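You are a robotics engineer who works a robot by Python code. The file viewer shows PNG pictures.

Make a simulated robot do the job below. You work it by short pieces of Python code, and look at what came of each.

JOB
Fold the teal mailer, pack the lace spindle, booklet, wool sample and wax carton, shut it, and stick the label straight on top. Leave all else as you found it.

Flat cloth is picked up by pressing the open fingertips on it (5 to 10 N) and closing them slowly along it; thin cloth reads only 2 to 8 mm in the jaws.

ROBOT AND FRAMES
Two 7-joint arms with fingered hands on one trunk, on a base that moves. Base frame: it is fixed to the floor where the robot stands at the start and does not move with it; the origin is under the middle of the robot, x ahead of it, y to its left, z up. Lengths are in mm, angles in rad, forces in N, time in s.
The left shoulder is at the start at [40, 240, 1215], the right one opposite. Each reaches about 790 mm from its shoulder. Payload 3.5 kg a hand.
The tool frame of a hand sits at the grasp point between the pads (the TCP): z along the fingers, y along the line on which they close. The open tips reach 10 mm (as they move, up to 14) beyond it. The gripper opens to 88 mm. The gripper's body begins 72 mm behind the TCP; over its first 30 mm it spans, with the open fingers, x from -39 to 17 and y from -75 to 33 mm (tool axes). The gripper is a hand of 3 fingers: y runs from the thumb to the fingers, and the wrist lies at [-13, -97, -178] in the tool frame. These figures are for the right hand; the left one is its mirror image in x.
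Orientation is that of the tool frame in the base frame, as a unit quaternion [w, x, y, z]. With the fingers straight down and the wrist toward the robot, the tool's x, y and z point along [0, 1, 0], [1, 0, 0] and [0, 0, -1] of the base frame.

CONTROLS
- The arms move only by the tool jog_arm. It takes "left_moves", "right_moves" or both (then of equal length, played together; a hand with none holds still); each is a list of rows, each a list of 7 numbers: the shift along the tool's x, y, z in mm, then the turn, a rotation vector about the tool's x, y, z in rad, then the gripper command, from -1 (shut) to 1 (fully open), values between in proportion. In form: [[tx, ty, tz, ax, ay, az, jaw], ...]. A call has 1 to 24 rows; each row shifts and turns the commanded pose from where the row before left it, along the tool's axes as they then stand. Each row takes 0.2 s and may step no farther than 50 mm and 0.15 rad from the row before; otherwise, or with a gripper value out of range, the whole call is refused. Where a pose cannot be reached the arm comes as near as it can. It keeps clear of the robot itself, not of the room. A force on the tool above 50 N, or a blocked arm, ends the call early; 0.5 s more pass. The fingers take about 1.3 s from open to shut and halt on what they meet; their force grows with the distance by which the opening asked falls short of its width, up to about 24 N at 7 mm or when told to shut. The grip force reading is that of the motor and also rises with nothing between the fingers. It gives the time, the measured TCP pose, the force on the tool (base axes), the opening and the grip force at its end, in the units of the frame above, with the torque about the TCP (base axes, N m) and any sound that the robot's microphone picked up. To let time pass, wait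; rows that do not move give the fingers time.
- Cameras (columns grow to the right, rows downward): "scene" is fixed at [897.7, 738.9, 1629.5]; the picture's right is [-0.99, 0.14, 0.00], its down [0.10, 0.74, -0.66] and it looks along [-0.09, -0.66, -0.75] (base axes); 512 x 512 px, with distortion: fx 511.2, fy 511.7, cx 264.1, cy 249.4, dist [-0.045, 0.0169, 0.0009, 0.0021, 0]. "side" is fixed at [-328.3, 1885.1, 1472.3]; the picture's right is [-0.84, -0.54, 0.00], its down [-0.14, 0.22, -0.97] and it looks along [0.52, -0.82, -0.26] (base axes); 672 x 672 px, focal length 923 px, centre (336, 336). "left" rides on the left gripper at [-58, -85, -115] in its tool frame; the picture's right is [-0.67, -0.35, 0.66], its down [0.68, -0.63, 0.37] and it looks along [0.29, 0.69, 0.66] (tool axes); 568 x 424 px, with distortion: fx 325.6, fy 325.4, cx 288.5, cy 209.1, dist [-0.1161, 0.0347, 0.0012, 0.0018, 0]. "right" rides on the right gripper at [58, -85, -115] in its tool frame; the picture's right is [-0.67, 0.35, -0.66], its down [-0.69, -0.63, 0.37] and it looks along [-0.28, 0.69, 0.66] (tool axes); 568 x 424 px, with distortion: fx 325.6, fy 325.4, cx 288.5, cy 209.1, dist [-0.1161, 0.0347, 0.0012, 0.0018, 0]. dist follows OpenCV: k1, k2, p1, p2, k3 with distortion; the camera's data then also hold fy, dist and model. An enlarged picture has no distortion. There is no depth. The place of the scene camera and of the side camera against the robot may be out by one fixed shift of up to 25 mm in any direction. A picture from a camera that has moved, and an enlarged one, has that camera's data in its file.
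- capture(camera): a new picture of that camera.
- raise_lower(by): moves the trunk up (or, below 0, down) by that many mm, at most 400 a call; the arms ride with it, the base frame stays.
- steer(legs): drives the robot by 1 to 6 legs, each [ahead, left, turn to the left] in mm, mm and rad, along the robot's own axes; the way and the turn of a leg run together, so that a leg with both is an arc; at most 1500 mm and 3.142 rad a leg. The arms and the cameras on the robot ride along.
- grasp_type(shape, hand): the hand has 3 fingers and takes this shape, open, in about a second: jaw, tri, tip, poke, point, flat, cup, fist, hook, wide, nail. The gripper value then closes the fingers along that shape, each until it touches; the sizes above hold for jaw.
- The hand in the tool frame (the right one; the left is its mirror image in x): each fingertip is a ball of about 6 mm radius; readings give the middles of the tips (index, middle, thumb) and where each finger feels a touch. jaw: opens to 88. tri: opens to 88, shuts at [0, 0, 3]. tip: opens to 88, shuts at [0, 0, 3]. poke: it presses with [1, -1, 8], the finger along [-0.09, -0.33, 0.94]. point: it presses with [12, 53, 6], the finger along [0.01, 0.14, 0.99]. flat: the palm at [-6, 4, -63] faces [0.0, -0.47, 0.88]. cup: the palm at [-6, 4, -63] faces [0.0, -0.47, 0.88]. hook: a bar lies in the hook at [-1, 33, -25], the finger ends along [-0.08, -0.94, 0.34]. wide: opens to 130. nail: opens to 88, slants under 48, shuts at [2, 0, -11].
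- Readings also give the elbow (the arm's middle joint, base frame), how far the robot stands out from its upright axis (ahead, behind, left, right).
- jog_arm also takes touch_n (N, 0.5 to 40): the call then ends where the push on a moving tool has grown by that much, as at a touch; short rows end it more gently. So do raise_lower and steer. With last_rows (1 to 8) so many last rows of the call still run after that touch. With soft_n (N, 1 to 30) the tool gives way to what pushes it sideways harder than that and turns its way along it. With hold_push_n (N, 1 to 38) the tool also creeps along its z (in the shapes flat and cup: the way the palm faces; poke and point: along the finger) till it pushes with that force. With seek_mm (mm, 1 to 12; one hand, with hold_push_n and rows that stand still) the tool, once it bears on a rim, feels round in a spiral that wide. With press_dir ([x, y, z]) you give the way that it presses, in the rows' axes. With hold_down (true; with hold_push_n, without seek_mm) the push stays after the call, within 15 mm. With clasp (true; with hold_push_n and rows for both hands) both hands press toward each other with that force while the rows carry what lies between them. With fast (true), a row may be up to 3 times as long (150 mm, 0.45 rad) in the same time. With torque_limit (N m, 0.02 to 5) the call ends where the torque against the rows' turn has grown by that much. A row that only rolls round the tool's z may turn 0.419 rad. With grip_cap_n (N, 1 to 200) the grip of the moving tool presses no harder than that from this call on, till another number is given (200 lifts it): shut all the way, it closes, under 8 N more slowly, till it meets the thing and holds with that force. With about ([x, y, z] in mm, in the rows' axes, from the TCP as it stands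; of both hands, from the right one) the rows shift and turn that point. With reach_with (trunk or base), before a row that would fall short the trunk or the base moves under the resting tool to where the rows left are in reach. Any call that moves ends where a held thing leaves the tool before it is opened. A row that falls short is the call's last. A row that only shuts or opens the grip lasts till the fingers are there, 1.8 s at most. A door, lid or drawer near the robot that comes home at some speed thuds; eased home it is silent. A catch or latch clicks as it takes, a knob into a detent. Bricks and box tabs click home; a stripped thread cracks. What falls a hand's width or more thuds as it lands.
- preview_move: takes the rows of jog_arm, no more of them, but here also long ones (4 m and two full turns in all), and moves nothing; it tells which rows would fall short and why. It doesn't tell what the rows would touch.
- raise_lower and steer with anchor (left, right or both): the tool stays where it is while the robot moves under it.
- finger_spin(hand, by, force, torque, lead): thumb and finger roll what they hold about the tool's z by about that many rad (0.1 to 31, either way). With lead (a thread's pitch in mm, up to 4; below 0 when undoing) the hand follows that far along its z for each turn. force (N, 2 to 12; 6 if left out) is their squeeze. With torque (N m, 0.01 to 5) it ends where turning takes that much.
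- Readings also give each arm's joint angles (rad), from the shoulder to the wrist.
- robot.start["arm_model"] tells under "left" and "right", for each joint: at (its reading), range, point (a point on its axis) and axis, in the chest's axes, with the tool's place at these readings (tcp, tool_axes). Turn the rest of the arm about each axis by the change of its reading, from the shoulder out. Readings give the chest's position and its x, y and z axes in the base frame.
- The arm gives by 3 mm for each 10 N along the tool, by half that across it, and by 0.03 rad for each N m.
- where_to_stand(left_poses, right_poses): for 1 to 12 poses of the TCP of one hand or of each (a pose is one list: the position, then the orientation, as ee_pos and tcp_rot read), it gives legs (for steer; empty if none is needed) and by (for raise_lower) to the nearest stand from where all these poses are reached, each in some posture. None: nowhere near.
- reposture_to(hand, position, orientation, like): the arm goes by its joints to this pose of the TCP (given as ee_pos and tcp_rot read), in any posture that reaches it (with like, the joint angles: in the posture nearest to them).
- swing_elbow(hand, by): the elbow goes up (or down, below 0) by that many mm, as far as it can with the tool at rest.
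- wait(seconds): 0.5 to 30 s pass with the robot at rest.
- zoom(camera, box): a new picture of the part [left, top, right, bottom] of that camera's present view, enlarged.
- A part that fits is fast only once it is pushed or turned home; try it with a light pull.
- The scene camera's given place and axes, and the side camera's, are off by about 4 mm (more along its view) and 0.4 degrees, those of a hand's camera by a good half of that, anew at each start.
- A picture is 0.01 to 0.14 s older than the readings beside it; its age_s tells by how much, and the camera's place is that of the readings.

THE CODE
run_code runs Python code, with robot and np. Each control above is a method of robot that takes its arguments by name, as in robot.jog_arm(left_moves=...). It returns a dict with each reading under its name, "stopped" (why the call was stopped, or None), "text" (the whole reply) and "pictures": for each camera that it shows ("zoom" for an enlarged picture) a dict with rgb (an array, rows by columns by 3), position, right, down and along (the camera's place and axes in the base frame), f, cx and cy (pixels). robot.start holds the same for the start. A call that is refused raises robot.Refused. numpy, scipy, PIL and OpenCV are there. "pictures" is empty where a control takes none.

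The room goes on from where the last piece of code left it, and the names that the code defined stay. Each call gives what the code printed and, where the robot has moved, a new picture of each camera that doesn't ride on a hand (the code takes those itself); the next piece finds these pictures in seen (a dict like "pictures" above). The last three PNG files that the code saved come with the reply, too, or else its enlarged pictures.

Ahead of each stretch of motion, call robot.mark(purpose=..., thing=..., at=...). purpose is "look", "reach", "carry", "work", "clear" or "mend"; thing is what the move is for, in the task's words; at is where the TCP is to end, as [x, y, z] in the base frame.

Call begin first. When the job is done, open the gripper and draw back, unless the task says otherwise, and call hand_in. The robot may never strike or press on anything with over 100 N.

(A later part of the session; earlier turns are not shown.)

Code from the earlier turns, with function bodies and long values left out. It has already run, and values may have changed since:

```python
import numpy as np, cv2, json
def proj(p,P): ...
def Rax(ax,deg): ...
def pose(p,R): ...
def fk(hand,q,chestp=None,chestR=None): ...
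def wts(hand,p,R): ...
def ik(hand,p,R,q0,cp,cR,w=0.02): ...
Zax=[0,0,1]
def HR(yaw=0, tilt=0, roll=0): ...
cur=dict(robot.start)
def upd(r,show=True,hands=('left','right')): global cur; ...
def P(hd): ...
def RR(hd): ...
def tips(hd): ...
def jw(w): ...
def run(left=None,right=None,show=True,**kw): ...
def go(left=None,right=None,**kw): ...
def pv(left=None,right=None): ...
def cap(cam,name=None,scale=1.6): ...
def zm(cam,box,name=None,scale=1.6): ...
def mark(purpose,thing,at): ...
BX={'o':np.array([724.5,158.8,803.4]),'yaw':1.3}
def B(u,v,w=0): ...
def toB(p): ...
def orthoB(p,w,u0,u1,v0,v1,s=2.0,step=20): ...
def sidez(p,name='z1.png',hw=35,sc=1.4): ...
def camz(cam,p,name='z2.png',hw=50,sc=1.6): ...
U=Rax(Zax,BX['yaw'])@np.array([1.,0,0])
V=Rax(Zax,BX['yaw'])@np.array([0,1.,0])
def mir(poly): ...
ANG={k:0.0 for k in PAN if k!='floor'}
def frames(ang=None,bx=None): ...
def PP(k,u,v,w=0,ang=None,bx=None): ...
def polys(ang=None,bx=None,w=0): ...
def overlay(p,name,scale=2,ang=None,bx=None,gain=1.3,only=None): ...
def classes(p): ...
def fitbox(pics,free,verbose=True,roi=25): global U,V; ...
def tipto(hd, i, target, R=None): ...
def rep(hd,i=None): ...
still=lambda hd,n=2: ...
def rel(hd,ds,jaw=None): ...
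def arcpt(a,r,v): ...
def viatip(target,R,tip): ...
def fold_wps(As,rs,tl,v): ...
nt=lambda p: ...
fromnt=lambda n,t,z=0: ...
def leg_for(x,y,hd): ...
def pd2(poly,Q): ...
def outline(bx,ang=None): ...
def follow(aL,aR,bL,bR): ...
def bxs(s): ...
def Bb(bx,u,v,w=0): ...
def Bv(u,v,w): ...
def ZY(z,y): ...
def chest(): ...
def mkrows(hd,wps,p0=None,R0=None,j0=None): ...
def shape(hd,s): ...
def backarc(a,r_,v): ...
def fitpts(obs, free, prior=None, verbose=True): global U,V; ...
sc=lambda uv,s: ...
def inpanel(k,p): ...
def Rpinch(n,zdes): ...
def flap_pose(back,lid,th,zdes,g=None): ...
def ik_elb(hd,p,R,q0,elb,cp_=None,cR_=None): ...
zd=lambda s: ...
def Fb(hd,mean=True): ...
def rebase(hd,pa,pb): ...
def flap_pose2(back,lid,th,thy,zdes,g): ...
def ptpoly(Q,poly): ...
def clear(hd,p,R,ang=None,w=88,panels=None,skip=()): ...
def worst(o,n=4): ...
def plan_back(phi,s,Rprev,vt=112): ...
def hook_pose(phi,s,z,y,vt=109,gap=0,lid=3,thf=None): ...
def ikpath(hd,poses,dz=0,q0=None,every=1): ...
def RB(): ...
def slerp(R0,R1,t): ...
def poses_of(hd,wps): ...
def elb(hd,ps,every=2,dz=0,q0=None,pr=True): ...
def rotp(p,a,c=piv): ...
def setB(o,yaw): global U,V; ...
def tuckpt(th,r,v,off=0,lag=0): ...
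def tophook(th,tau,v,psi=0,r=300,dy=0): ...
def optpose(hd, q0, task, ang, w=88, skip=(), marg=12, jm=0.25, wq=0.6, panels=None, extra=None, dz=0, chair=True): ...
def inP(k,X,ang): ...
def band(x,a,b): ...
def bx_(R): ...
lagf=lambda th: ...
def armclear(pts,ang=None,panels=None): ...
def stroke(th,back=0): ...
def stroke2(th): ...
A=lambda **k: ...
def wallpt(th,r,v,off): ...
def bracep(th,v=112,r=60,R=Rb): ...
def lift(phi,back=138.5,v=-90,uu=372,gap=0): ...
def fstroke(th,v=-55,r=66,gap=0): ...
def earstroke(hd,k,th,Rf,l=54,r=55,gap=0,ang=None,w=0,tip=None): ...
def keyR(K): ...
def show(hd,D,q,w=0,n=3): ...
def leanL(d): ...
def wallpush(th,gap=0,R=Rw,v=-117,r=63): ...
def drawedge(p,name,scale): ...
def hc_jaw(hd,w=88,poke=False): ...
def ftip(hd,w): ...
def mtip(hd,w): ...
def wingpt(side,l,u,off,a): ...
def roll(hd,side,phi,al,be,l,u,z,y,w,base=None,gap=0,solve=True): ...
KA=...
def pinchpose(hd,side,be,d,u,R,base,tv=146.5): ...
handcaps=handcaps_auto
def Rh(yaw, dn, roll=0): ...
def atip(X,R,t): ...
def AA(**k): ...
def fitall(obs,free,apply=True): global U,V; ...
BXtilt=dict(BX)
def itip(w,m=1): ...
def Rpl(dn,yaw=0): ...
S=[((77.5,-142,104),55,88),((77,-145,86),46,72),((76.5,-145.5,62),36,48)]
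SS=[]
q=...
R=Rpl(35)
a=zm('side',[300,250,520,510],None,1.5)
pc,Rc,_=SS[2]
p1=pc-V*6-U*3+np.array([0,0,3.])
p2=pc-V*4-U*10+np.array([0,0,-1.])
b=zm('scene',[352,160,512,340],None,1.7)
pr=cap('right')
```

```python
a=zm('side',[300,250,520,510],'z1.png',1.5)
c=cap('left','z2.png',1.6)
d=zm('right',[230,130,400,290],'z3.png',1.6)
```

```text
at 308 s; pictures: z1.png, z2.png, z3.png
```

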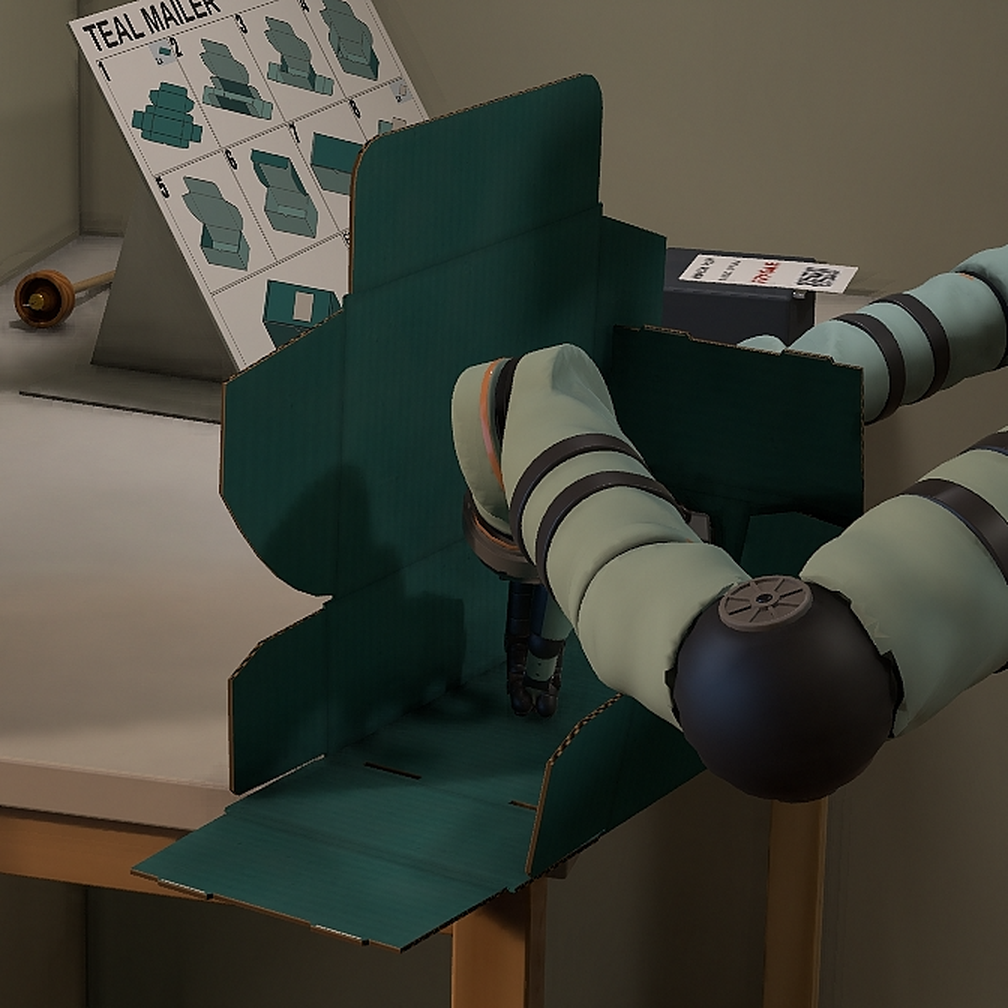

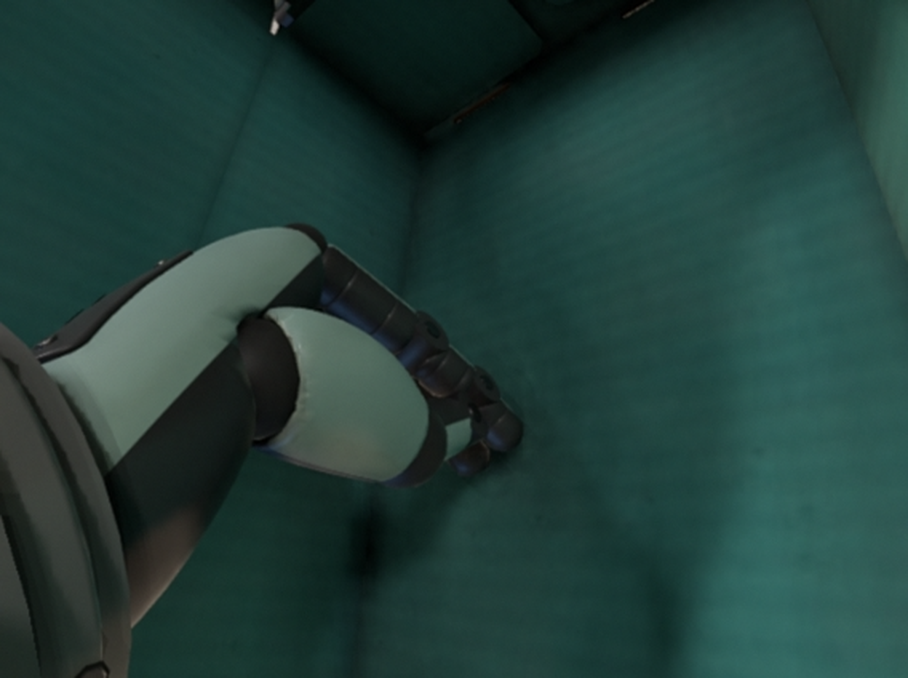

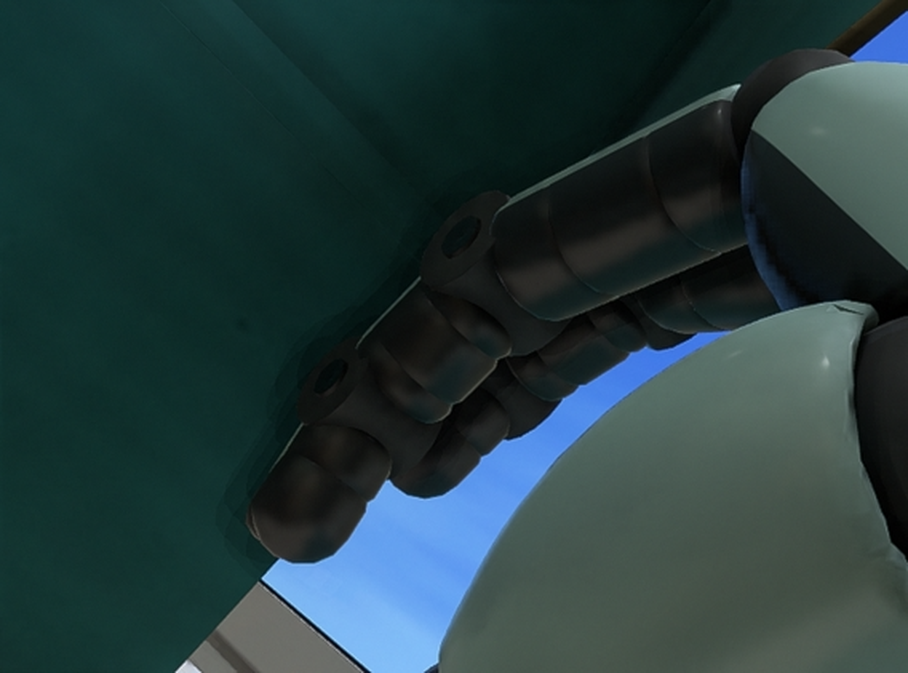

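```python
r=robot.wait(seconds=0.5); upd(r,True); rep('right')
print([ (proj(d,t)[0]*1.6).round() for t in tips('right')])
obs=[(a,sc(uv,1.5),k,q) for uv,k,q in [((132,871),'iL',(75.5,309.5,0)),((402,948),'iL',(-75.5,309.5,0)),((234,793),'ebL',(86,210,-1.5)),((530,872),'efL',(-86,210,-1.5)),((616,326),'iR',(75.5,-309.5,-1.5)),((861,369),'iR',(-75.5,-309.5,-1.5)),((603,203),'lid',(325,-127,-1.5)),((346,296),'lid',(325,127,-1.5)),((666,236),'flR',(292,-201,-1.5)),((224,382),'flL',(292,201,-1.5)),((330,597),'back',(165,134,-1.5)),((393,771),'floor',(43.5,131.5,0))]]
obs+=[(b,sc(uv,1.7),k,q) for uv,k,q in [((273,640),'back',(81.5,-136,-3)),((778,356),'iR',(-75.5,-309.5,-1.5)),((746,496),'front',(-164,-136,-1.5)),((361,176),'flR',(292,-201,-1.5))]]
obs+=[(pr,sc(uv,1.6),k,q) for uv,k,q in [((343,517),'sR',(82.5,-138.5,-3)),((634,166),'iR',(75.5,-309.5,-3)),((799,41),'flR',(292,-201,-1.5))]]
fitall(obs,['x','y','z','yaw','ru','rv','front','back','lid','sR','tR','flR','flL','sL','ebL','efL'],apply=False)
fitall(obs,['x','y','yaw','front','back','lid','sR','tR','flR','flL','sL','ebL','efL'])
rep('right')
overlay(pr,'o3.png',1.6); overlay(c,'o2.png',1.6)
```

```text
t 308.8 stopped: None
 left pos [487.0, 295.6, 808.5] F [-1.3, 0.7, 19.7] T [-0.03, 0.13, 0.02] w 0.0 g 24.2
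 right pos [531.2, 102.2, 843.2] F [2.7, -2.2, -0.8] T [0.05, 0.1, -0.02] w 43.4 g 0.0
  left_mean force: [-1.69, -0.28, 17.8]
  left_still pressing with: 20
  right_mean force: [1.55, -1.67, -0.57]
  right_touch: [[0.5, 29.2, 9.4], [-5.9, 53.8, -29.9], None]
  stops so far: 1, the hardest at 52 N
right tips(tool) [[5.0, 26.8, 3.3], [-9.6, 28.5, 3.1], [0.0, -29.0, 1.9]] in box frame [array([  66.2, -151.3,   59.7]), array([  80.8, -150.1,   61.1]), array([  71.8, -184.8,   15.1])]
[array([327., 398.]), array([409., 464.]), array([173., 807.])]
{'x': np.float64(-1.6), 'y': np.float64(2.6), 'z': np.float64(0.8), 'yaw': np.float64(-1.0), 'ru': np.float64(0.2), 'rv': np.float64(0.0), 'front': np.float64(0.8), 'back': np.float64(1.3), 'lid': np.float64(3.4), 'sR': np.float64(-2.2), 'tR': np.float64(-0.5), 'flR': np.float64(0.9), 'flL': np.float64(0.4), 'sL': np.float64(-0.5), 'ebL': np.float64(-0.2), 'efL': np.float64(1.2)}
fit [463.1 276.3 804.2] -2.73 nt [518.1 149.7] {'front': 80.5, 'back': 89.6, 'lid': 1.7, 'efL': -0.1, 'ebL': -4.0, 'flL': -18.5, 'sL': 0.1, 'efR': 91.0, 'ebR': 91.0, 'flR': 2.3, 'sR': 86.1, 'tR': 8.2} res [0.7 0.6 0.4 1.5 2.6 1.1 0.6 0.9 1.2 0.6 3.3 0.2 2.4 5.3 0.3 0.9 1.6 3.2 5.2]
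{'x': np.float64(-1.4), 'y': np.float64(1.3), 'yaw': np.float64(-1.1), 'front': np.float64(0.5), 'back': np.float64(1.0), 'lid': np.float64(3.8), 'sR': np.float64(-0.6), 'tR': np.float64(-3.3), 'flR': np.float64(0.9), 'flL': np.float64(0.0), 'sL': np.float64(-0.0), 'ebL': np.float64(-0.7), 'efL': np.float64(1.4)}
fit [463.3 275.  803.4] -2.84 nt [517.9 148.4] {'front': 80.2, 'back': 89.4, 'lid': 2.1, 'efL': 0.1, 'ebL': -4.5, 'flL': -18.8, 'sL': 0.6, 'efR': 91.0, 'ebR': 91.0, 'flR': 2.2, 'sR': 87.7, 'tR': 5.4} res [0.7 0.7 1.2 2.5 2.5 1.2 0.4 0.5 1.4 0.6 4.  0.7 1.4 5.1 0.7 1.3 1.  3.3 5.7]
right tips(tool) [[5.0, 26.8, 3.3], [-9.6, 28.5, 3.1], [0.0, -29.0, 1.9]] in box frame [array([  70.6, -151.2,   59.7]), array([  85.2, -149.7,   61.1]), array([  76.9, -184.6,   15.1])]
at 309 s; pictures: scene, side, o3.png, o2.png
```

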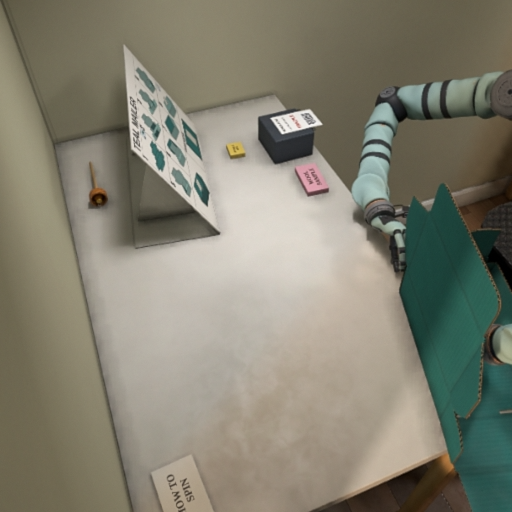

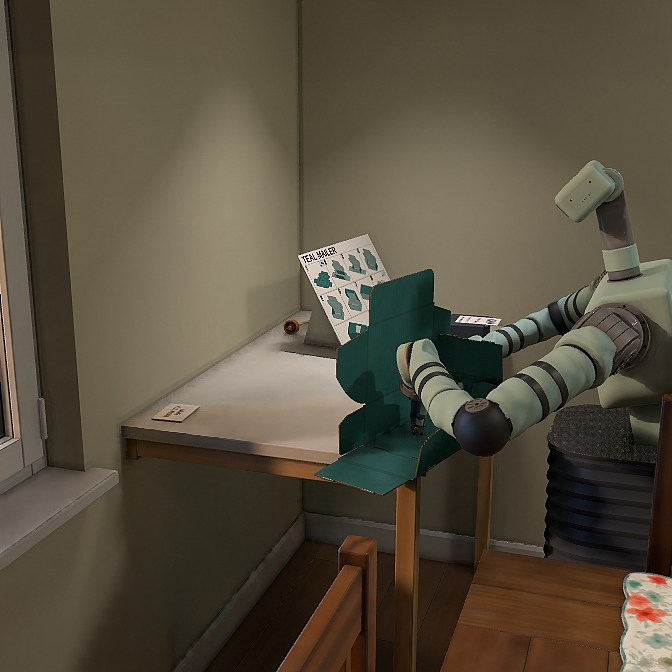

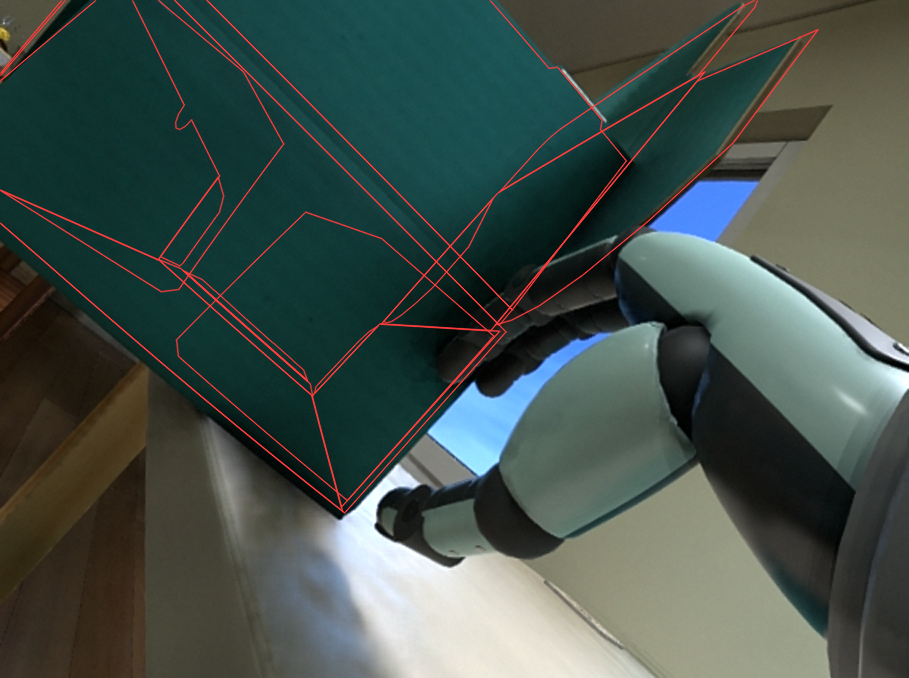

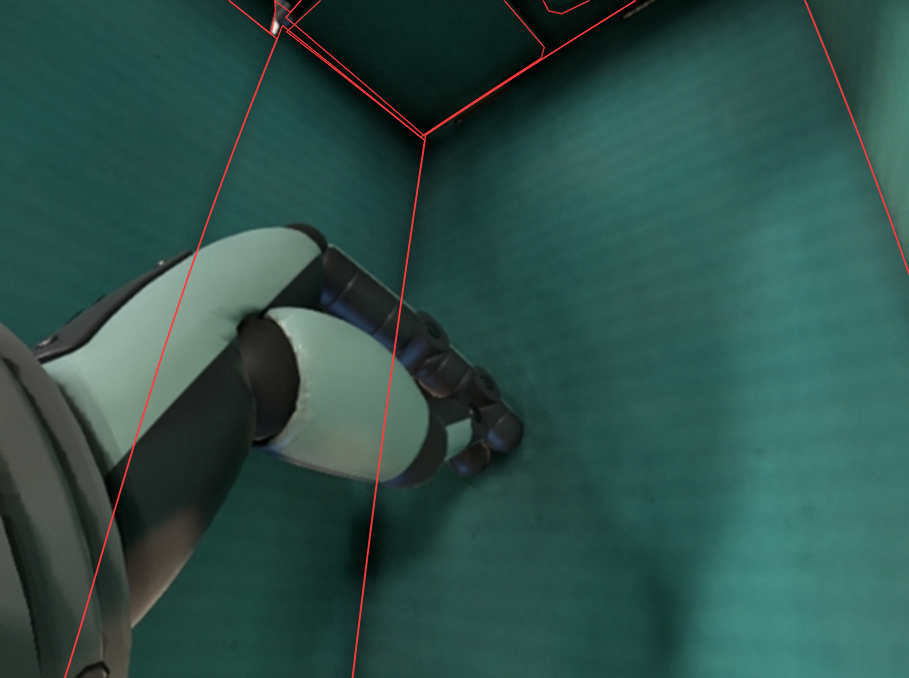

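```python
print(KA)
pr=cap('right'); overlay(pr,'o3.png',1.6)
base=dict(ANG); base.update(sR=90,tR=5)
q=np.array(cur['right_joint angles'])
T_={}
Ra=Rpl(35,-8); T_['a']=(atip((60,-150,54),Ra,itip(46)),Ra,dict(base,sR=86),46)
Rb=Rpl(38,-4); T_['b']=(atip((12,-147,58),Rb,itip(46)),Rb,base,46)
Rc=Rpl(52,0); T_['c']=(atip((-6,-147,100),Rc,itip(70)),Rc,base,70)
KB=[(91,8,0,58,(0.0,0.48,-0.87),88),(92,25,0,60,(0,0.37,-0.92),88),(92,45,0,60,(0,0.27,-0.96),86),(91,68,0,60,(0,0.15,-0.99),81),(90,90,0,60,(0,0.04,-1),75)]
for i,(phi,al,be,l,z,w) in enumerate(KB):
    T_[i]=roll('right','R',phi,al,be,229.5+l if False else l,-4,z,(0,1,0.2),w,base=dict(base,front=82 if al<60 else 86))
for k,(p,R,a_,w) in T_.items():
    q,e,ea,pts=ik('right',p,R,q,*chest(),0.005)
    print(k,toB(p).round(),toB(p+R@ftip('right',w)).round(),round(e,1),q.round(2),'elb',nt(pts[3]).round(),round(pts[3][2]),'wr',nt(pts[5]).round(),round(pts[5][2]),worst(clear('right',p,R,a_,w),2),worst(clear('right',p,R,a_,w,panels=['flR','lid']),1))
```

```text
[(0, 0, 0, 72, -74, (0.6, 0.8, 0.05), (0, 0, 1), 88, None), (20, 0, 0, 78, -72, (0.58, 0.8, -0.12), (0, 0.1, 1), 88, None), (40, 0, 0, 100, -65, (0.5, 0.8, -0.33), (0.15, 0.3, 0.94), 88, None), (60, 0, 0, 125, -47, (0.4, 0.72, -0.57), (0.15, 0.55, 0.82), 88, {'front': np.float64(80.24529212326036), 'back': np.float64(77.32577695400687), 'lid': np.float64(-3.8028473108898986), 'tuck': 0, 'efL': np.float64(0.34719023684409867), 'ebL': np.float64(-3.1595268755760157), 'flL': np.float64(-17.47662799506993), 'sL': 0.0, 'tL': 0.0, 'iL': 0.0, 'efR': 90, 'ebR': 90, 'flR': 0, 'sR': 0.0, 'tR': 0.0, 'iR': 0.0}), (78, 0, 0, 145, -27, (0.3, 0.6, -0.74), (0.1, 0.75, 0.63), 88, {'front': np.float64(80.24529212326036), 'back': np.float64(77.32577695400687), 'lid': np.float64(-3.8028473108898986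), 'tuck': 0, 'efL': np.float64(0.34719023684409867), 'ebL': np.float64(-3.1595268755760157), 'flL': np.float64(-17.47662799506993), 'sL': 0.0, 'tL': 0.0, 'iL': 0.0, 'efR': 90, 'ebR': 90, 'flR': 0, 'sR': 0.0, 'tR': 0.0, 'iR': 0.0}), (93, 0, 0, 155, -14, (0.2, 0.45, -0.87), (0.05, 0.88, 0.46), 88, {'front': np.float64(80.24529212326036), 'back': np.float64(77.32577695400687), 'lid': np.float64(-3.8028473108898986), 'tuck': 0, 'efL': np.float64(0.34719023684409867), 'ebL': np.float64(-3.1595268755760157), 'flL': np.float64(-17.47662799506993), 'sL': 0.0, 'tL': 0.0, 'iL': 0.0, 'efR': 90, 'ebR': 90, 'flR': 0, 'sR': 0.0, 'tR': 0.0, 'iR': 0.0}), (93, 22, 0, 156, -10, (0.15, 0.35, -0.92), (0, 0.93, 0.35), 88, {'front': np.float64(80.24529212326036), 'back': np.float64(77.32577695400687), 'lid': np.float64(-3.8028473108898986), 'tuck': 0, 'efL': np.float64(0.34719023684409867), 'ebL': np.float64(-3.1595268755760157), 'flL': np.float64(-17.47662799506993), 'sL': 0.0, 'tL': 0.0, 'iL': 0.0, 'efR': 90, 'ebR': 90, 'flR': 0, 'sR': 0.0, 'tR': 0.0, 'iR': 0.0}), (93, 45, 0, 156, -8, (0.12, 0.25, -0.96), (0, 0.97, 0.25), 86, {'front': np.float64(80.24529212326036), 'back': np.float64(77.32577695400687), 'lid': np.float64(-3.8028473108898986), 'tuck': 0, 'efL': np.float64(0.34719023684409867), 'ebL': np.float64(-3.1595268755760157), 'flL': np.float64(-17.47662799506993), 'sL': 0.0, 'tL': 0.0, 'iL': 0.0, 'efR': 90, 'ebR': 90, 'flR': 0, 'sR': 0.0, 'tR': 0.0, 'iR': 0.0}), (92, 68, 0, 155, -6, (0.08, 0.13, -0.99), (0, 1, 0.13), 81, {'front': 88, 'back': 88, 'lid': np.float64(-3.8028473108898986), 'tuck': 0, 'efL': np.float64(0.34719023684409867), 'ebL': np.float64(-3.1595268755760157), 'flL': np.float64(-17.47662799506993), 'sL': 0.0, 'tL': 0.0, 'iL': 0.0, 'efR': 90, 'ebR': 90, 'flR': 0, 'sR':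 0.0, 'tR': 0.0, 'iR': 0.0}), (90, 90, 0, 154, -5, (0.05, 0.03, -1), (0, 1, 0), 75, {'front': 88, 'back': 88, 'lid': np.float64(-3.8028473108898986), 'tuck': 0, 'efL': np.float64(0.34719023684409867), 'ebL': np.float64(-3.1595268755760157), 'flL': np.float64(-17.47662799506993), 'sL': 0.0, 'tL': 0.0, 'iL': 0.0, 'efR': 90, 'ebR': 90, 'flR': 0, 'sR': 0.0, 'tR': 0.0, 'iR': 0.0})]
a [  62. -169.   32.] [  67. -151.   54.] 0.0 [ 0.62  1.01 -0.81  2.09 -0.16  0.2   0.99] elb [ 280. -446.] 891 wr [ 454. -220.] 858 [('i3/sR', 0.3), ('m3/sR', 1.3)] [('m1/flR', 9.4)]
b [  16. -167.   37.] [  19. -147.   58.] 0.0 [ 0.66  1.07 -0.9   2.23 -0.14  0.1   1.03] elb [ 284. -455.] 908 wr [ 424. -207.] 873 [('i3/sR', 1.2), ('m3/sR', 1.2)] [('m1/flR', 42.9)]
c [  -1. -180.   77.] [   1. -147.  100.] 0.0 [ 1.22  1.33 -1.29  2.42  0.14 -0.09  1.18] elb [ 336. -469.] 1035 wr [ 422. -205.] 961 [('m3/iR', 1.6), ('i3/iR', 2.9)] [('p2/flR', 44.3)]
0 [  -6. -190.   35.] [  -4. -146.   57.] 0.0 [ 1.37  1.31 -1.52  2.42  0.23 -0.21  1.13] elb [ 353. -459.] 1050 wr [ 415. -198.] 947 [('m3/sR', 0.1), ('i3/sR', 1.5)] [('p2/flR', 56.5)]
1 [  -6. -192.   43.] [  -4. -145.   59.] 0.0 [ 1.65  1.3  -1.72  2.45  0.43 -0.29  1.12] elb [ 373. -442.] 1095 wr [ 419. -185.] 975 [('m3/sR', 0.1), ('i3/sR', 1.4)] [('p2/flR', 52.3)]
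2 [  -6. -192.   48.] [  -4. -145.   59.] 0.0 [ 1.87  1.25 -1.88  2.45  0.6  -0.33  1.1 ] elb [ 387. -421.] 1134 wr [ 424. -172.] 997 [('m3/sR', 0.1), ('i3/sR', 1.3)] [('p2/flR', 50.4)]
3 [  -6. -193.   54.] [  -4. -147.   59.] 0.0 [ 2.11  1.17 -2.04  2.43  0.8  -0.34  1.07] elb [ 397. -391.] 1179 wr [ 429. -155.] 1019 [('m2/sR', 0.1), ('m3/sR', 1.1)] [('p2/flR', 49.2)]
4 [  -6. -195.   59.] [  -4. -151.   58.] 0.0 [ 2.32  1.06 -2.18  2.4   0.96 -0.3   1.03] elb [ 400. -355.] 1222 wr [ 434. -138.] 1037 [('m2/sR', 0.1), ('m2/tR', 0.6)] [('p2/flR', 48.0)]
at 309 s; pictures: o3.png
```

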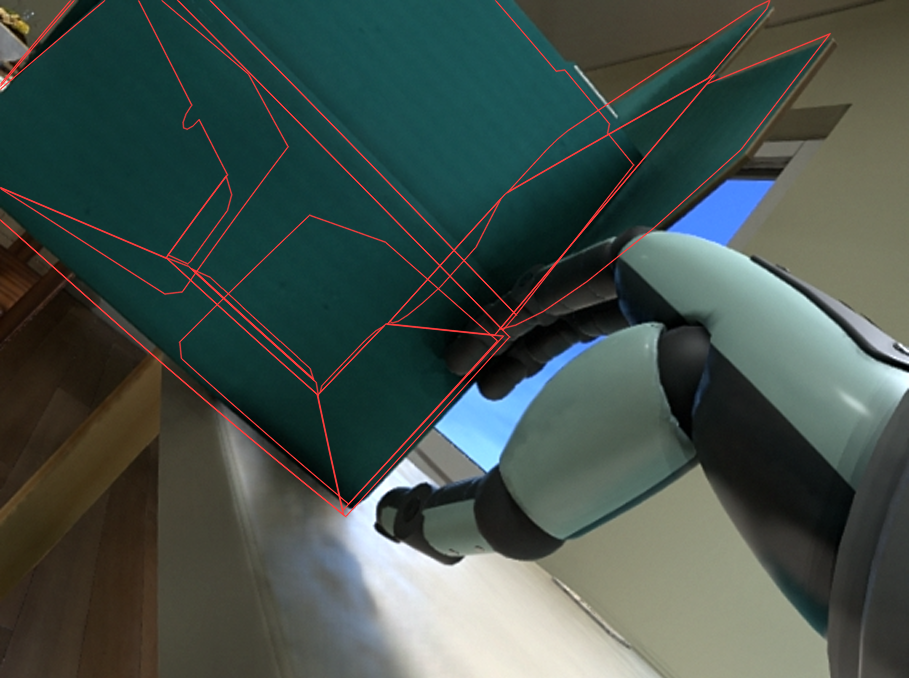

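```python
q=np.array(cur['right_joint angles'])
T_={}
Ra=Rpl(35,-7); T_['a']=(atip((60,-150,53),Ra,itip(46)),Ra,dict(base,sR=86),46)
Rb=Rpl(38,-2); T_['b']=(atip((25,-147,60),Rb,itip(46)),Rb,base,46)
Rc=Rpl(52,3); T_['c']=(atip((6,-146,105),Rc,itip(70)),Rc,base,70)
KB=[(91,8,0,148,(-0.05,0.48,-0.87),88),(92,25,0,153,(-0.05,0.37,-0.92),88),(92,45,0,154,(-0.05,0.27,-0.96),86),(91,68,0,154,(-0.05,0.15,-0.99),81),(90,90,0,153,(-0.04,0.04,-1),75)]
for i,(phi,al,be,l,z,w) in enumerate(KB):
    T_[i]=roll('right','R',phi,al,be,l,8,z,(0,1,0.2),w,base=dict(base,front=82 if al<60 else 86))
for k,(p,R,a_,w) in T_.items():
    q,e,ea,pts=ik('right',p,R,q,*chest(),0.005)
    print(k,toB(p).round(),toB(p+R@ftip('right',w)).round(),round(e,1),q.round(2),'elb',nt(pts[3]).round(),round(pts[3][2]),'wr',nt(pts[5]).round(),round(pts[5][2]),worst(clear('right',p,R,a_,w),2),worst(clear('right',p,R,a_,w,panels=['flR','lid','tuck']),1))
# distance between the hands
def hdist(pr_,Rr_,wr_,pl_=None,Rl_=None,wl_=0):
    pl_=P('left') if pl_ is None else pl_; Rl_=RR('left') if Rl_ is None else Rl_
    ts=np.linspace(0,1,7)[:,None]; out={}
    for n,a1,b1,r1 in handcaps('right',wr_):
        X=(a1+(b1-a1)*ts)@Rr_.T+pr_
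        for m,a2,b2,r2 in handcaps('left',wl_):
            Y=(a2+(b2-a2)*ts)@Rl_.T+pl_
            out[(n,m)]=np.linalg.norm(X[:,None]-Y[None],axis=2).min()-r1-r2
    return out
for k in (2,3,4): print(k,worst(hdist(T_[k][0],T_[k][1],T_[k][3]),2),worst(clear('left',P('left'),RR('left'),T_[k][2],0,panels=['iR','lid','front']),3))
```

```text
a [  63. -169.   31.] [  67. -151.   53.] 0.0 [ 0.63  1.01 -0.82  2.08 -0.16  0.23  0.98] elb [ 283. -446.] 893 wr [ 458. -221.] 857 [('i3/sR', 0.3), ('m3/sR', 1.1)] [('m1/flR', 9.9)]
b [  29. -167.   39.] [  32. -147.   60.] 0.0 [ 0.72  1.09 -0.92  2.17 -0.15  0.19  1.04] elb [ 295. -455.] 918 wr [ 444. -213.] 875 [('m3/sR', 0.7), ('i3/sR', 1.2)] [('m1/flR', 29.0)]
c [  13. -179.   82.] [  13. -145.  105.] 0.0 [ 1.32  1.34 -1.36  2.35  0.01  0.05  1.28] elb [ 344. -465.] 1051 wr [ 445. -210.] 966 [('m3/iR', 0.3), ('i3/iR', 2.3)] [('p2/flR', 28.5)]
0 [   5. -180.  126.] [   8. -135.  147.] 0.0 [ 1.92  1.39 -1.79  2.44  0.26 -0.07  1.41] elb [ 354. -444.] 1151 wr [ 437. -193.] 1037 [('m3/iR', 0.1), ('i3/iR', 1.8)] [('p2/flR', 32.3)]
1 [   6. -158.  132.] [   8. -112.  148.] 0.0 [ 2.23  1.24 -2.01  2.38  0.39 -0.09  1.47] elb [ 376. -399.] 1204 wr [ 448. -159.] 1063 [('m3/iR', 0.1), ('i3/iR', 2.0)] [('p2/flR', 30.5)]
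2 [   6. -137.  126.] [  8. -90. 136.] 0.0 [ 2.38  1.07 -2.11  2.31  0.47 -0.08  1.52] elb [ 392. -351.] 1238 wr [ 460. -125.] 1073 [('m3/iR', 0.1), ('i3/iR', 2.0)] [('p2/flR', 28.5)]
3 [   6. -120.  111.] [  8. -74. 115.] 0.0 [ 2.5   0.88 -2.21  2.21  0.53 -0.03  1.57] elb [ 401. -294.] 1266 wr [472. -91.] 1075 [('m3/iR', 0.1), ('i3/iR', 1.9)] [('ring/flR', 16.5)]
4 [   6. -112.   91.] [  8. -69.  90.] 0.0 [ 2.57  0.72 -2.28  2.14  0.56  0.02  1.6 ] elb [ 403. -245.] 1279 wr [478. -66.] 1068 [('m3/iR', 0.1), ('i3/iR', 1.5)] [('ring/flR', 8.6)]
2 [('m3/p1', 85.0), ('i3/p1', 89.3)] [('cam/front', 19.5), ('p2/lid', 19.6), ('m1/lid', 23.9)]
3 [('m3/p1', 62.2), ('m3/i1', 65.8)] [('cam/front', 16.8), ('p2/lid', 19.6), ('m1/lid', 23.9)]
4 [('m2/p1', 49.8), ('m3/p1', 50.7)] [('cam/front', 16.8), ('p2/lid', 19.6), ('m1/lid', 23.9)]
at 309 s; pictures: none, as the robot has not moved
```

```python
KB=[(91,8,0,148,(-0.04,0.48,-0.87),88),(92,25,0,153,(-0.04,0.37,-0.92),88),(92,45,0,154,(-0.03,0.27,-0.96),86),(91,68,0,154,(-0.02,0.15,-0.99),81),(90,90,0,153,(-0.01,0.04,-1),75)]
for i,(phi,al,be,l,z,w) in enumerate(KB):
    T_[i]=roll('right','R',phi,al,be,l,7-i,z,(0,1,0.2),w,base=dict(base,front=82 if al<60 else 86))
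mark('mend','teal mailer',T_[0][0])
r=go(right=[(T_[k][0],T_[k][1],jw(T_[k][3]),-n) for k,n in (('a',2),('b',2),('c',3),(0,3))],touch_n=8)
rep('right')
ANG.update(sR=91,tR=8)
a=zm('side',[300,250,520,510],None,1.5)
c=cap('left'); pr=cap('right')
overlay(a,'o1.png',1.5); overlay(c,'o2.png',1.6); overlay(pr,'o3.png',1.6)
```

```text
t 310.0 stopped: stopped in row 2 (right hand): the force on the tool changed by as much as was asked; the commanded pose now lies on the row's line, as far along as the tool got
 left pos [486.8, 296.3, 809.5] F [-5.2, -0.2, 20.3] T [0.0, 0.1, -0.01] w 0.0 g 24.4
 right pos [523.7, 103.5, 840.4] F [-0.7, -1.8, -0.1] T [0.05, -0.03, 0.05] w 44.8 g 0.1
  left_still pressing with: 20
  right_touch: [[7.3, 30.8, 9.6], None, None]
  right joints allow a turn about the tool's z of: [2.443, -3.84]
  stops so far: 1, the hardest at 52 N
  stopped in row 2 (right hand): the force on the tool changed by as much as was asked; the commanded pose now lies on the row's line, as far along as the tool got
right tips(tool) [[4.5, 28.2, 3.3], [-7.0, 26.6, 3.9], [-0.1, -29.9, 1.6]] in box frame [array([  65.2, -149.2,   58.2]), array([  76.7, -150.1,   56.4]), array([  68.1, -184.2,   11.6])]
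at 310 s; pictures: scene, side, o1.png, o2.png, o3.png
```

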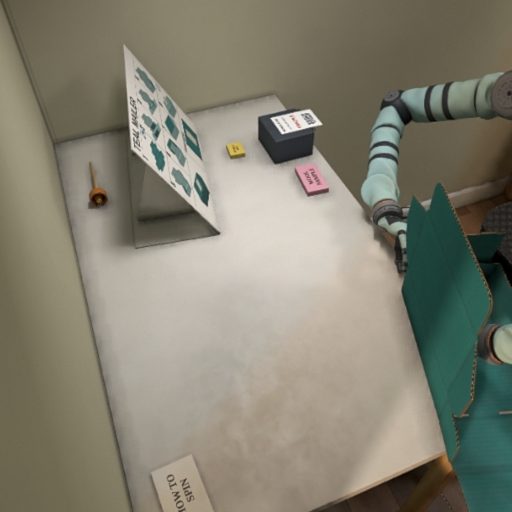

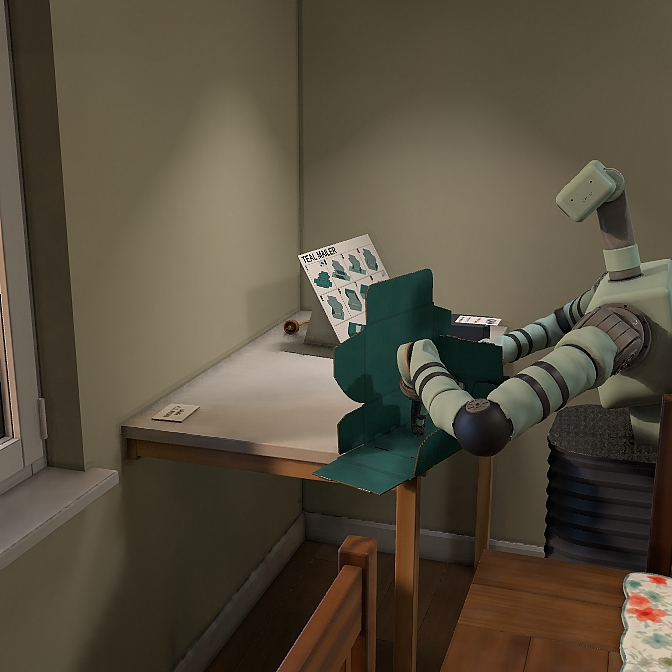

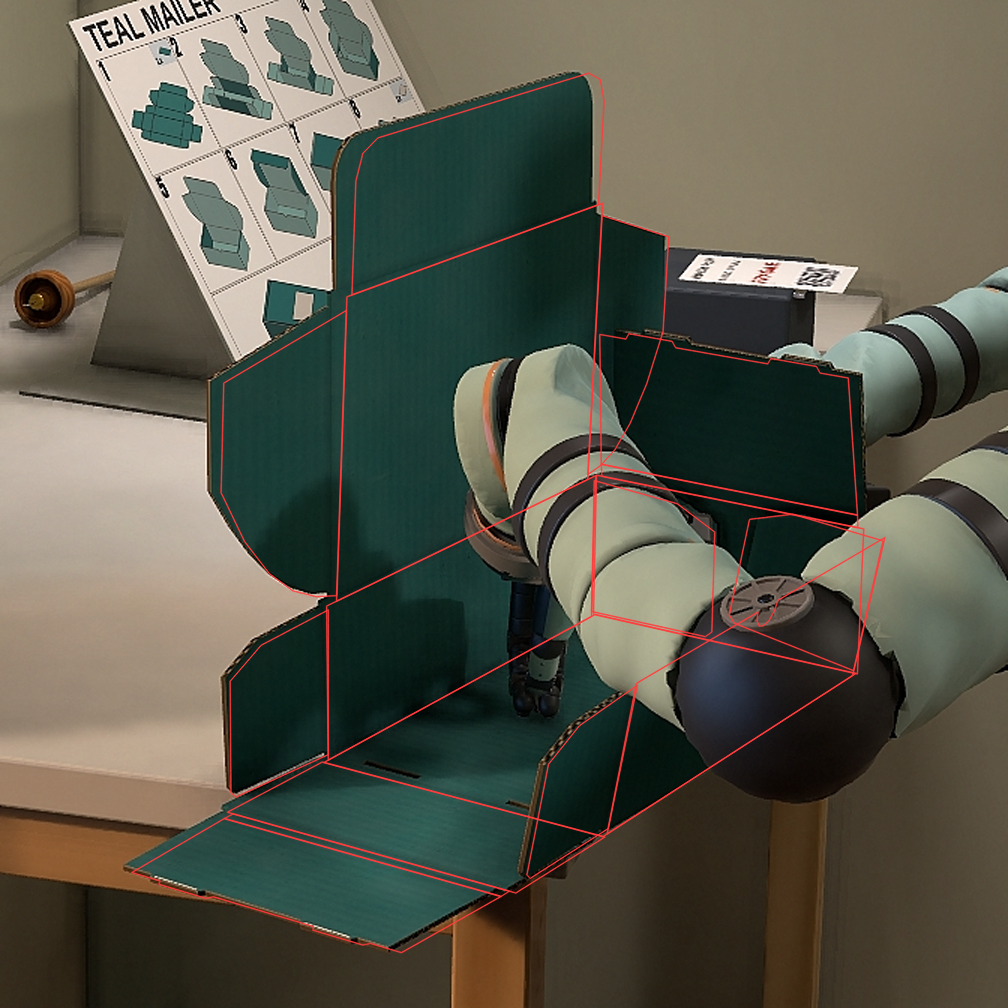

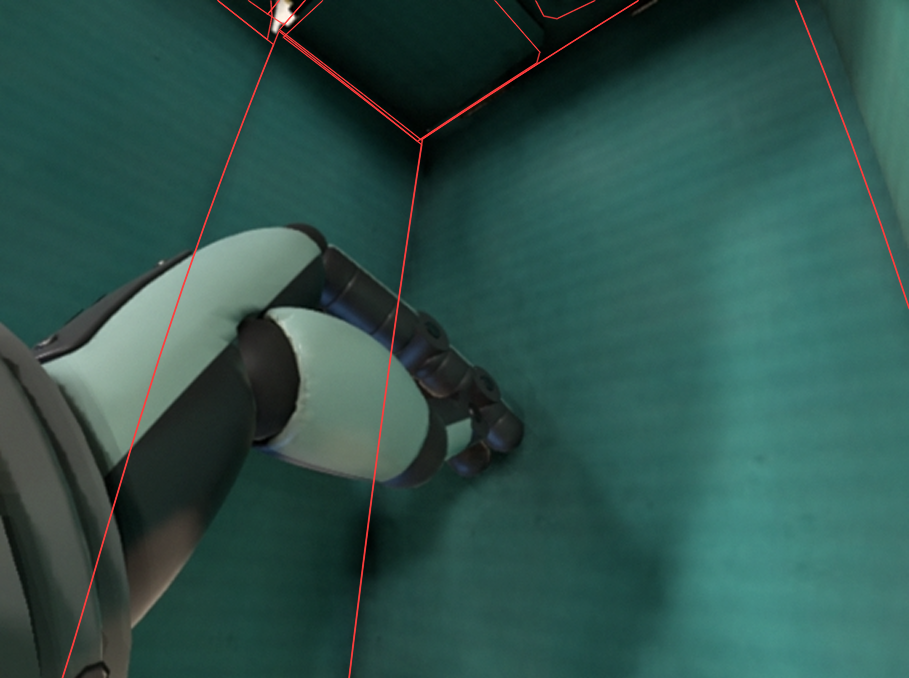

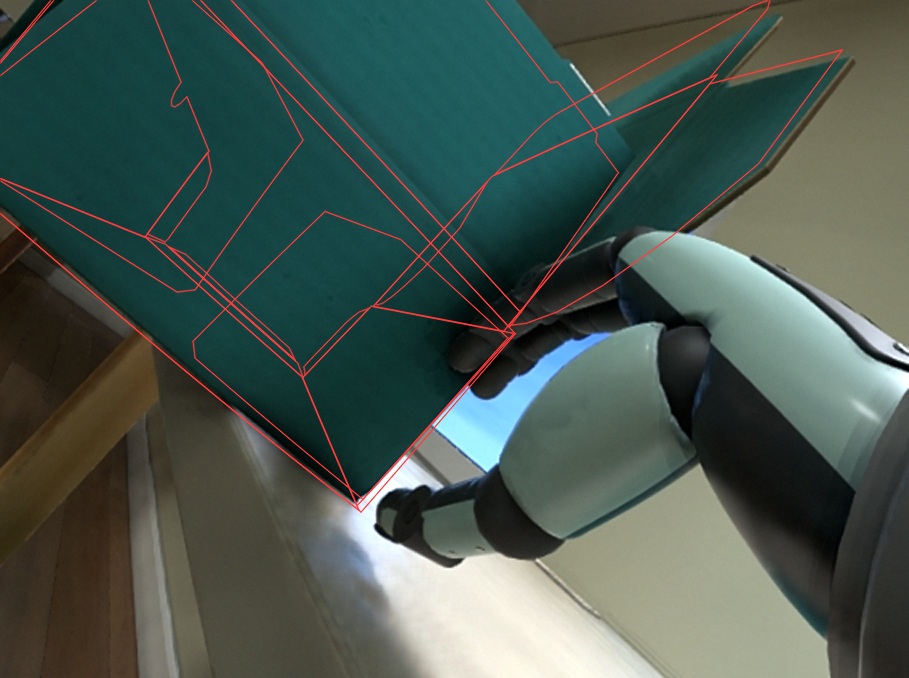

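```python
obs=[(a,sc(uv,1.5),k,q) for uv,k,q in [((124,866),'iL',(75.5,309.5,0)),((391,946),'iL',(-75.5,309.5,0)),((229,791),'ebL',(86,210,-1.5)),((520,874),'efL',(-86,210,-1.5)),((616,331),'iR',(75.5,-309.5,-1.5)),((862,374),'iR',(-75.5,-309.5,-1.5)),((597,203),'lid',(325,-127,-1.5)),((332,293),'lid',(325,127,-1.5)),((666,236),'flR',(292,-201,-1.5)),((210,379),'flL',(292,201,-1.5)),((326,596),'back',(165,134,-1.5)),((392,770),'floor',(43.5,131.5,0))]]
obs+=[(pr,sc(uv,1.6),k,q) for uv,k,q in [((355,507),'sR',(82.5,-138.5,-3)),((633,162),'iR',(75.5,-309.5,-3)),((850,60),'flR',(292,-201,-1.5))]]
obs+=[(c,sc((425,146),1.6),'floor',(80,-133,0)),(c,sc((276,36),1.6),'back',(165,-127,0))]
fitall(obs,['x','y','yaw','front','back','lid','sR','tR','flL','sL','ebL','efL'])
rep('right')
base=dict(ANG); base.update(sR=90,tR=5)
Rn=RR('right'); mt=tips('right')[1]; it=tips('right')[0]
Ra=Rax(Zax,-14)@Rn
pa=mt+(Rax(Zax,-14)@(P('right')-mt))
print('index after turn',toB(pa+Ra@np.array(cur['right_fingertips'][0])).round(1))
q=np.array(cur['right_joint angles'])
T_={}
T_['a']=(pa,Ra,base,46)
T_['a2']=(pa-U*20,Ra,base,46)
Rb=Rpl(40,-6); T_['b']=(atip((22,-146.5,64),Rb,itip(48)),Rb,base,48)
Rc=Rpl(52,3); T_['c']=(atip((8,-146,105),Rc,itip(70)),Rc,base,70)
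for i,(phi,al,be,l,z,w) in enumerate(KB):
    T_[i]=roll('right','R',phi,al,be,l,9-i,z,(0,1,0.2),w,base=dict(base,front=82 if al<60 else 86))
for k,(p,R,a_,w) in T_.items():
    q,e,ea,pts=ik('right',p,R,q,*chest(),0.005)
    print(k,toB(p).round(),toB(p+R@ftip('right',w)).round(),round(e,1),q.round(2),'elb',nt(pts[3]).round(),round(pts[3][2]),'wr',nt(pts[5]).round(),round(pts[5][2]),worst(clear('right',p,R,a_,w),2),worst(clear('right',p,R,a_,w,panels=['flR','lid','tuck']),1))
```

```text
{'x': np.float64(-0.7), 'y': np.float64(0.3), 'yaw': np.float64(-1.0), 'front': np.float64(-25.6), 'back': np.float64(-1.0), 'lid': np.float64(-1.2), 'sR': np.float64(-6.7), 'tR': np.float64(5.8), 'flL': np.float64(-0.5), 'sL': np.float64(0.2), 'ebL': np.float64(-0.7), 'efL': np.float64(2.4)}
fit [462.7 275.3 803.4] -3.83 nt [517.4 148.9] {'front': 54.7, 'back': 88.3, 'lid': 0.9, 'efL': 2.5, 'ebL': -5.2, 'flL': -19.3, 'sL': 0.8, 'efR': 91.0, 'ebR': 91.0, 'flR': 2.2, 'sR': 84.3, 'tR': 13.8} res [0.7 0.4 1.  0.1 0.5 0.8 1.1 0.3 0.3 1.  3.7 0.5 1.1 1.  1.7 3.2 1.2]
right tips(tool) [[4.5, 28.2, 3.3], [-7.0, 26.6, 3.9], [-0.1, -29.9, 1.6]] in box frame [array([  68.5, -148.3,   58.2]), array([  79.9, -149. ,   56.4]), array([  71.9, -183.3,   11.6])]
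index after turn [  69.  -145.6   58.2]
a [  68. -165.   37.] [  75. -147.   59.] 0.0 [ 0.53  0.93 -0.74  2.18 -0.14 -0.05  1.01] elb [ 259. -436.] 867 wr [ 428. -204.] 864 [('i3/sR', -0.1), ('m3/sR', 2.9)] [('m1/flR', 3.6)]
a2 [  48. -165.   37.] [  55. -147.   59.] 0.0 [ 0.48  0.92 -0.74  2.24 -0.15 -0.09  1.  ] elb [ 249. -435.] 862 wr [ 409. -197.] 864 [('i3/sR', -0.1), ('m3/sR', 2.9)] [('m1/flR', 16.5)]
b [  25. -168.   43.] [  29. -147.   64.] 0.0 [ 0.69  1.09 -0.91  2.27 -0.09 -0.01  1.06] elb [ 286. -458.] 917 wr [ 420. -205.] 886 [('i3/sR', 0.7), ('m3/sR', 1.2)] [('m1/flR', 35.0)]
c [  15. -179.   82.] [  15. -145.  105.] 0.0 [ 1.3   1.34 -1.35  2.36  0.06  0.01  1.24] elb [ 342. -466.] 1049 wr [ 440. -209.] 966 [('m3/iR', 0.3), ('i3/iR', 2.3)] [('p2/flR', 30.9)]
0 [   6. -180.  126.] [   9. -135.  147.] 0.0 [ 1.88  1.39 -1.74  2.46  0.36 -0.12  1.33] elb [ 352. -446.] 1145 wr [ 430. -191.] 1037 [('m3/iR', 0.1), ('i3/iR', 1.7)] [('p2/flR', 38.4)]
1 [   6. -158.  132.] [   8. -111.  148.] 0.0 [ 2.19  1.24 -1.95  2.4   0.52 -0.15  1.36] elb [ 376. -403.] 1197 wr [ 441. -157.] 1063 [('m3/iR', 0.1), ('i3/iR', 1.9)] [('p2/flR', 37.9)]
2 [   5. -137.  126.] [  7. -90. 136.] 0.0 [ 2.34  1.08 -2.06  2.33  0.63 -0.17  1.4 ] elb [ 393. -355.] 1231 wr [ 450. -122.] 1074 [('m3/iR', 0.1), ('i3/iR', 1.8)] [('p2/flR', 38.0)]
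3 [   4. -120.  111.] [  6. -74. 115.] 0.0 [ 2.47  0.89 -2.16  2.25  0.71 -0.13  1.43] elb [ 401. -298.] 1261 wr [460. -88.] 1075 [('m3/iR', 0.1), ('i3/iR', 1.5)] [('ring/flR', 27.4)]
4 [   3. -112.   91.] [  5. -69.  90.] 0.0 [ 2.55  0.72 -2.24  2.18  0.77 -0.09  1.46] elb [ 403. -248.] 1278 wr [466. -62.] 1068 [('m3/iR', 0.1), ('i3/iR', 1.1)] [('ring/flR', 22.5)]
at 310 s; pictures: none, as the robot has not moved
```

```python
ANG.update(front=80,efL=0.3)
mark('mend','teal mailer',T_[0][0])
r=go(right=[(T_[k][0],T_[k][1],jw(T_[k][3]),-n) for k,n in (('a',2),('a2',2),('b',2),('c',3),(0,3))],touch_n=8)
rep('right')
ANG.update(sR=91,tR=8)
a=zm('side',[300,250,520,510],None,1.5)
c=cap('left'); pr=cap('right')
overlay(a,'o1.png',1.5); overlay(c,'o2.png',1.6); overlay(pr,'o3.png',1.6)
```

```text
t 316.6 stopped: None
 left pos [487.6, 296.0, 809.4] F [-3.8, -0.4, 20.9] T [0.03, 0.12, 0.01] w 0.0 g 24.2
 right pos [459.5, 93.4, 930.0] F [0.0, 0.1, 0.1] T [-0.01, 0.01, -0.04] w 83.4 g 0.0
  left_still pressing with: 20
  right_touch: [None, [-12.1, 53.2, 9.7], None]
  right joints allow a turn about the tool's z of: [0.0, -4.363]
  stops so far: 1, the hardest at 52 N
right tips(tool) [[5.1, 50.0, 2.6], [-9.2, 51.0, 3.1], [0.2, -51.7, 1.4]] in box frame [array([   3.5, -136.8,  148.7]), array([  17.8, -135.3,  148.2]), array([   9. , -226.3,  100.4])]
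at 317 s; pictures: scene, side, o1.png, o2.png, o3.png
```

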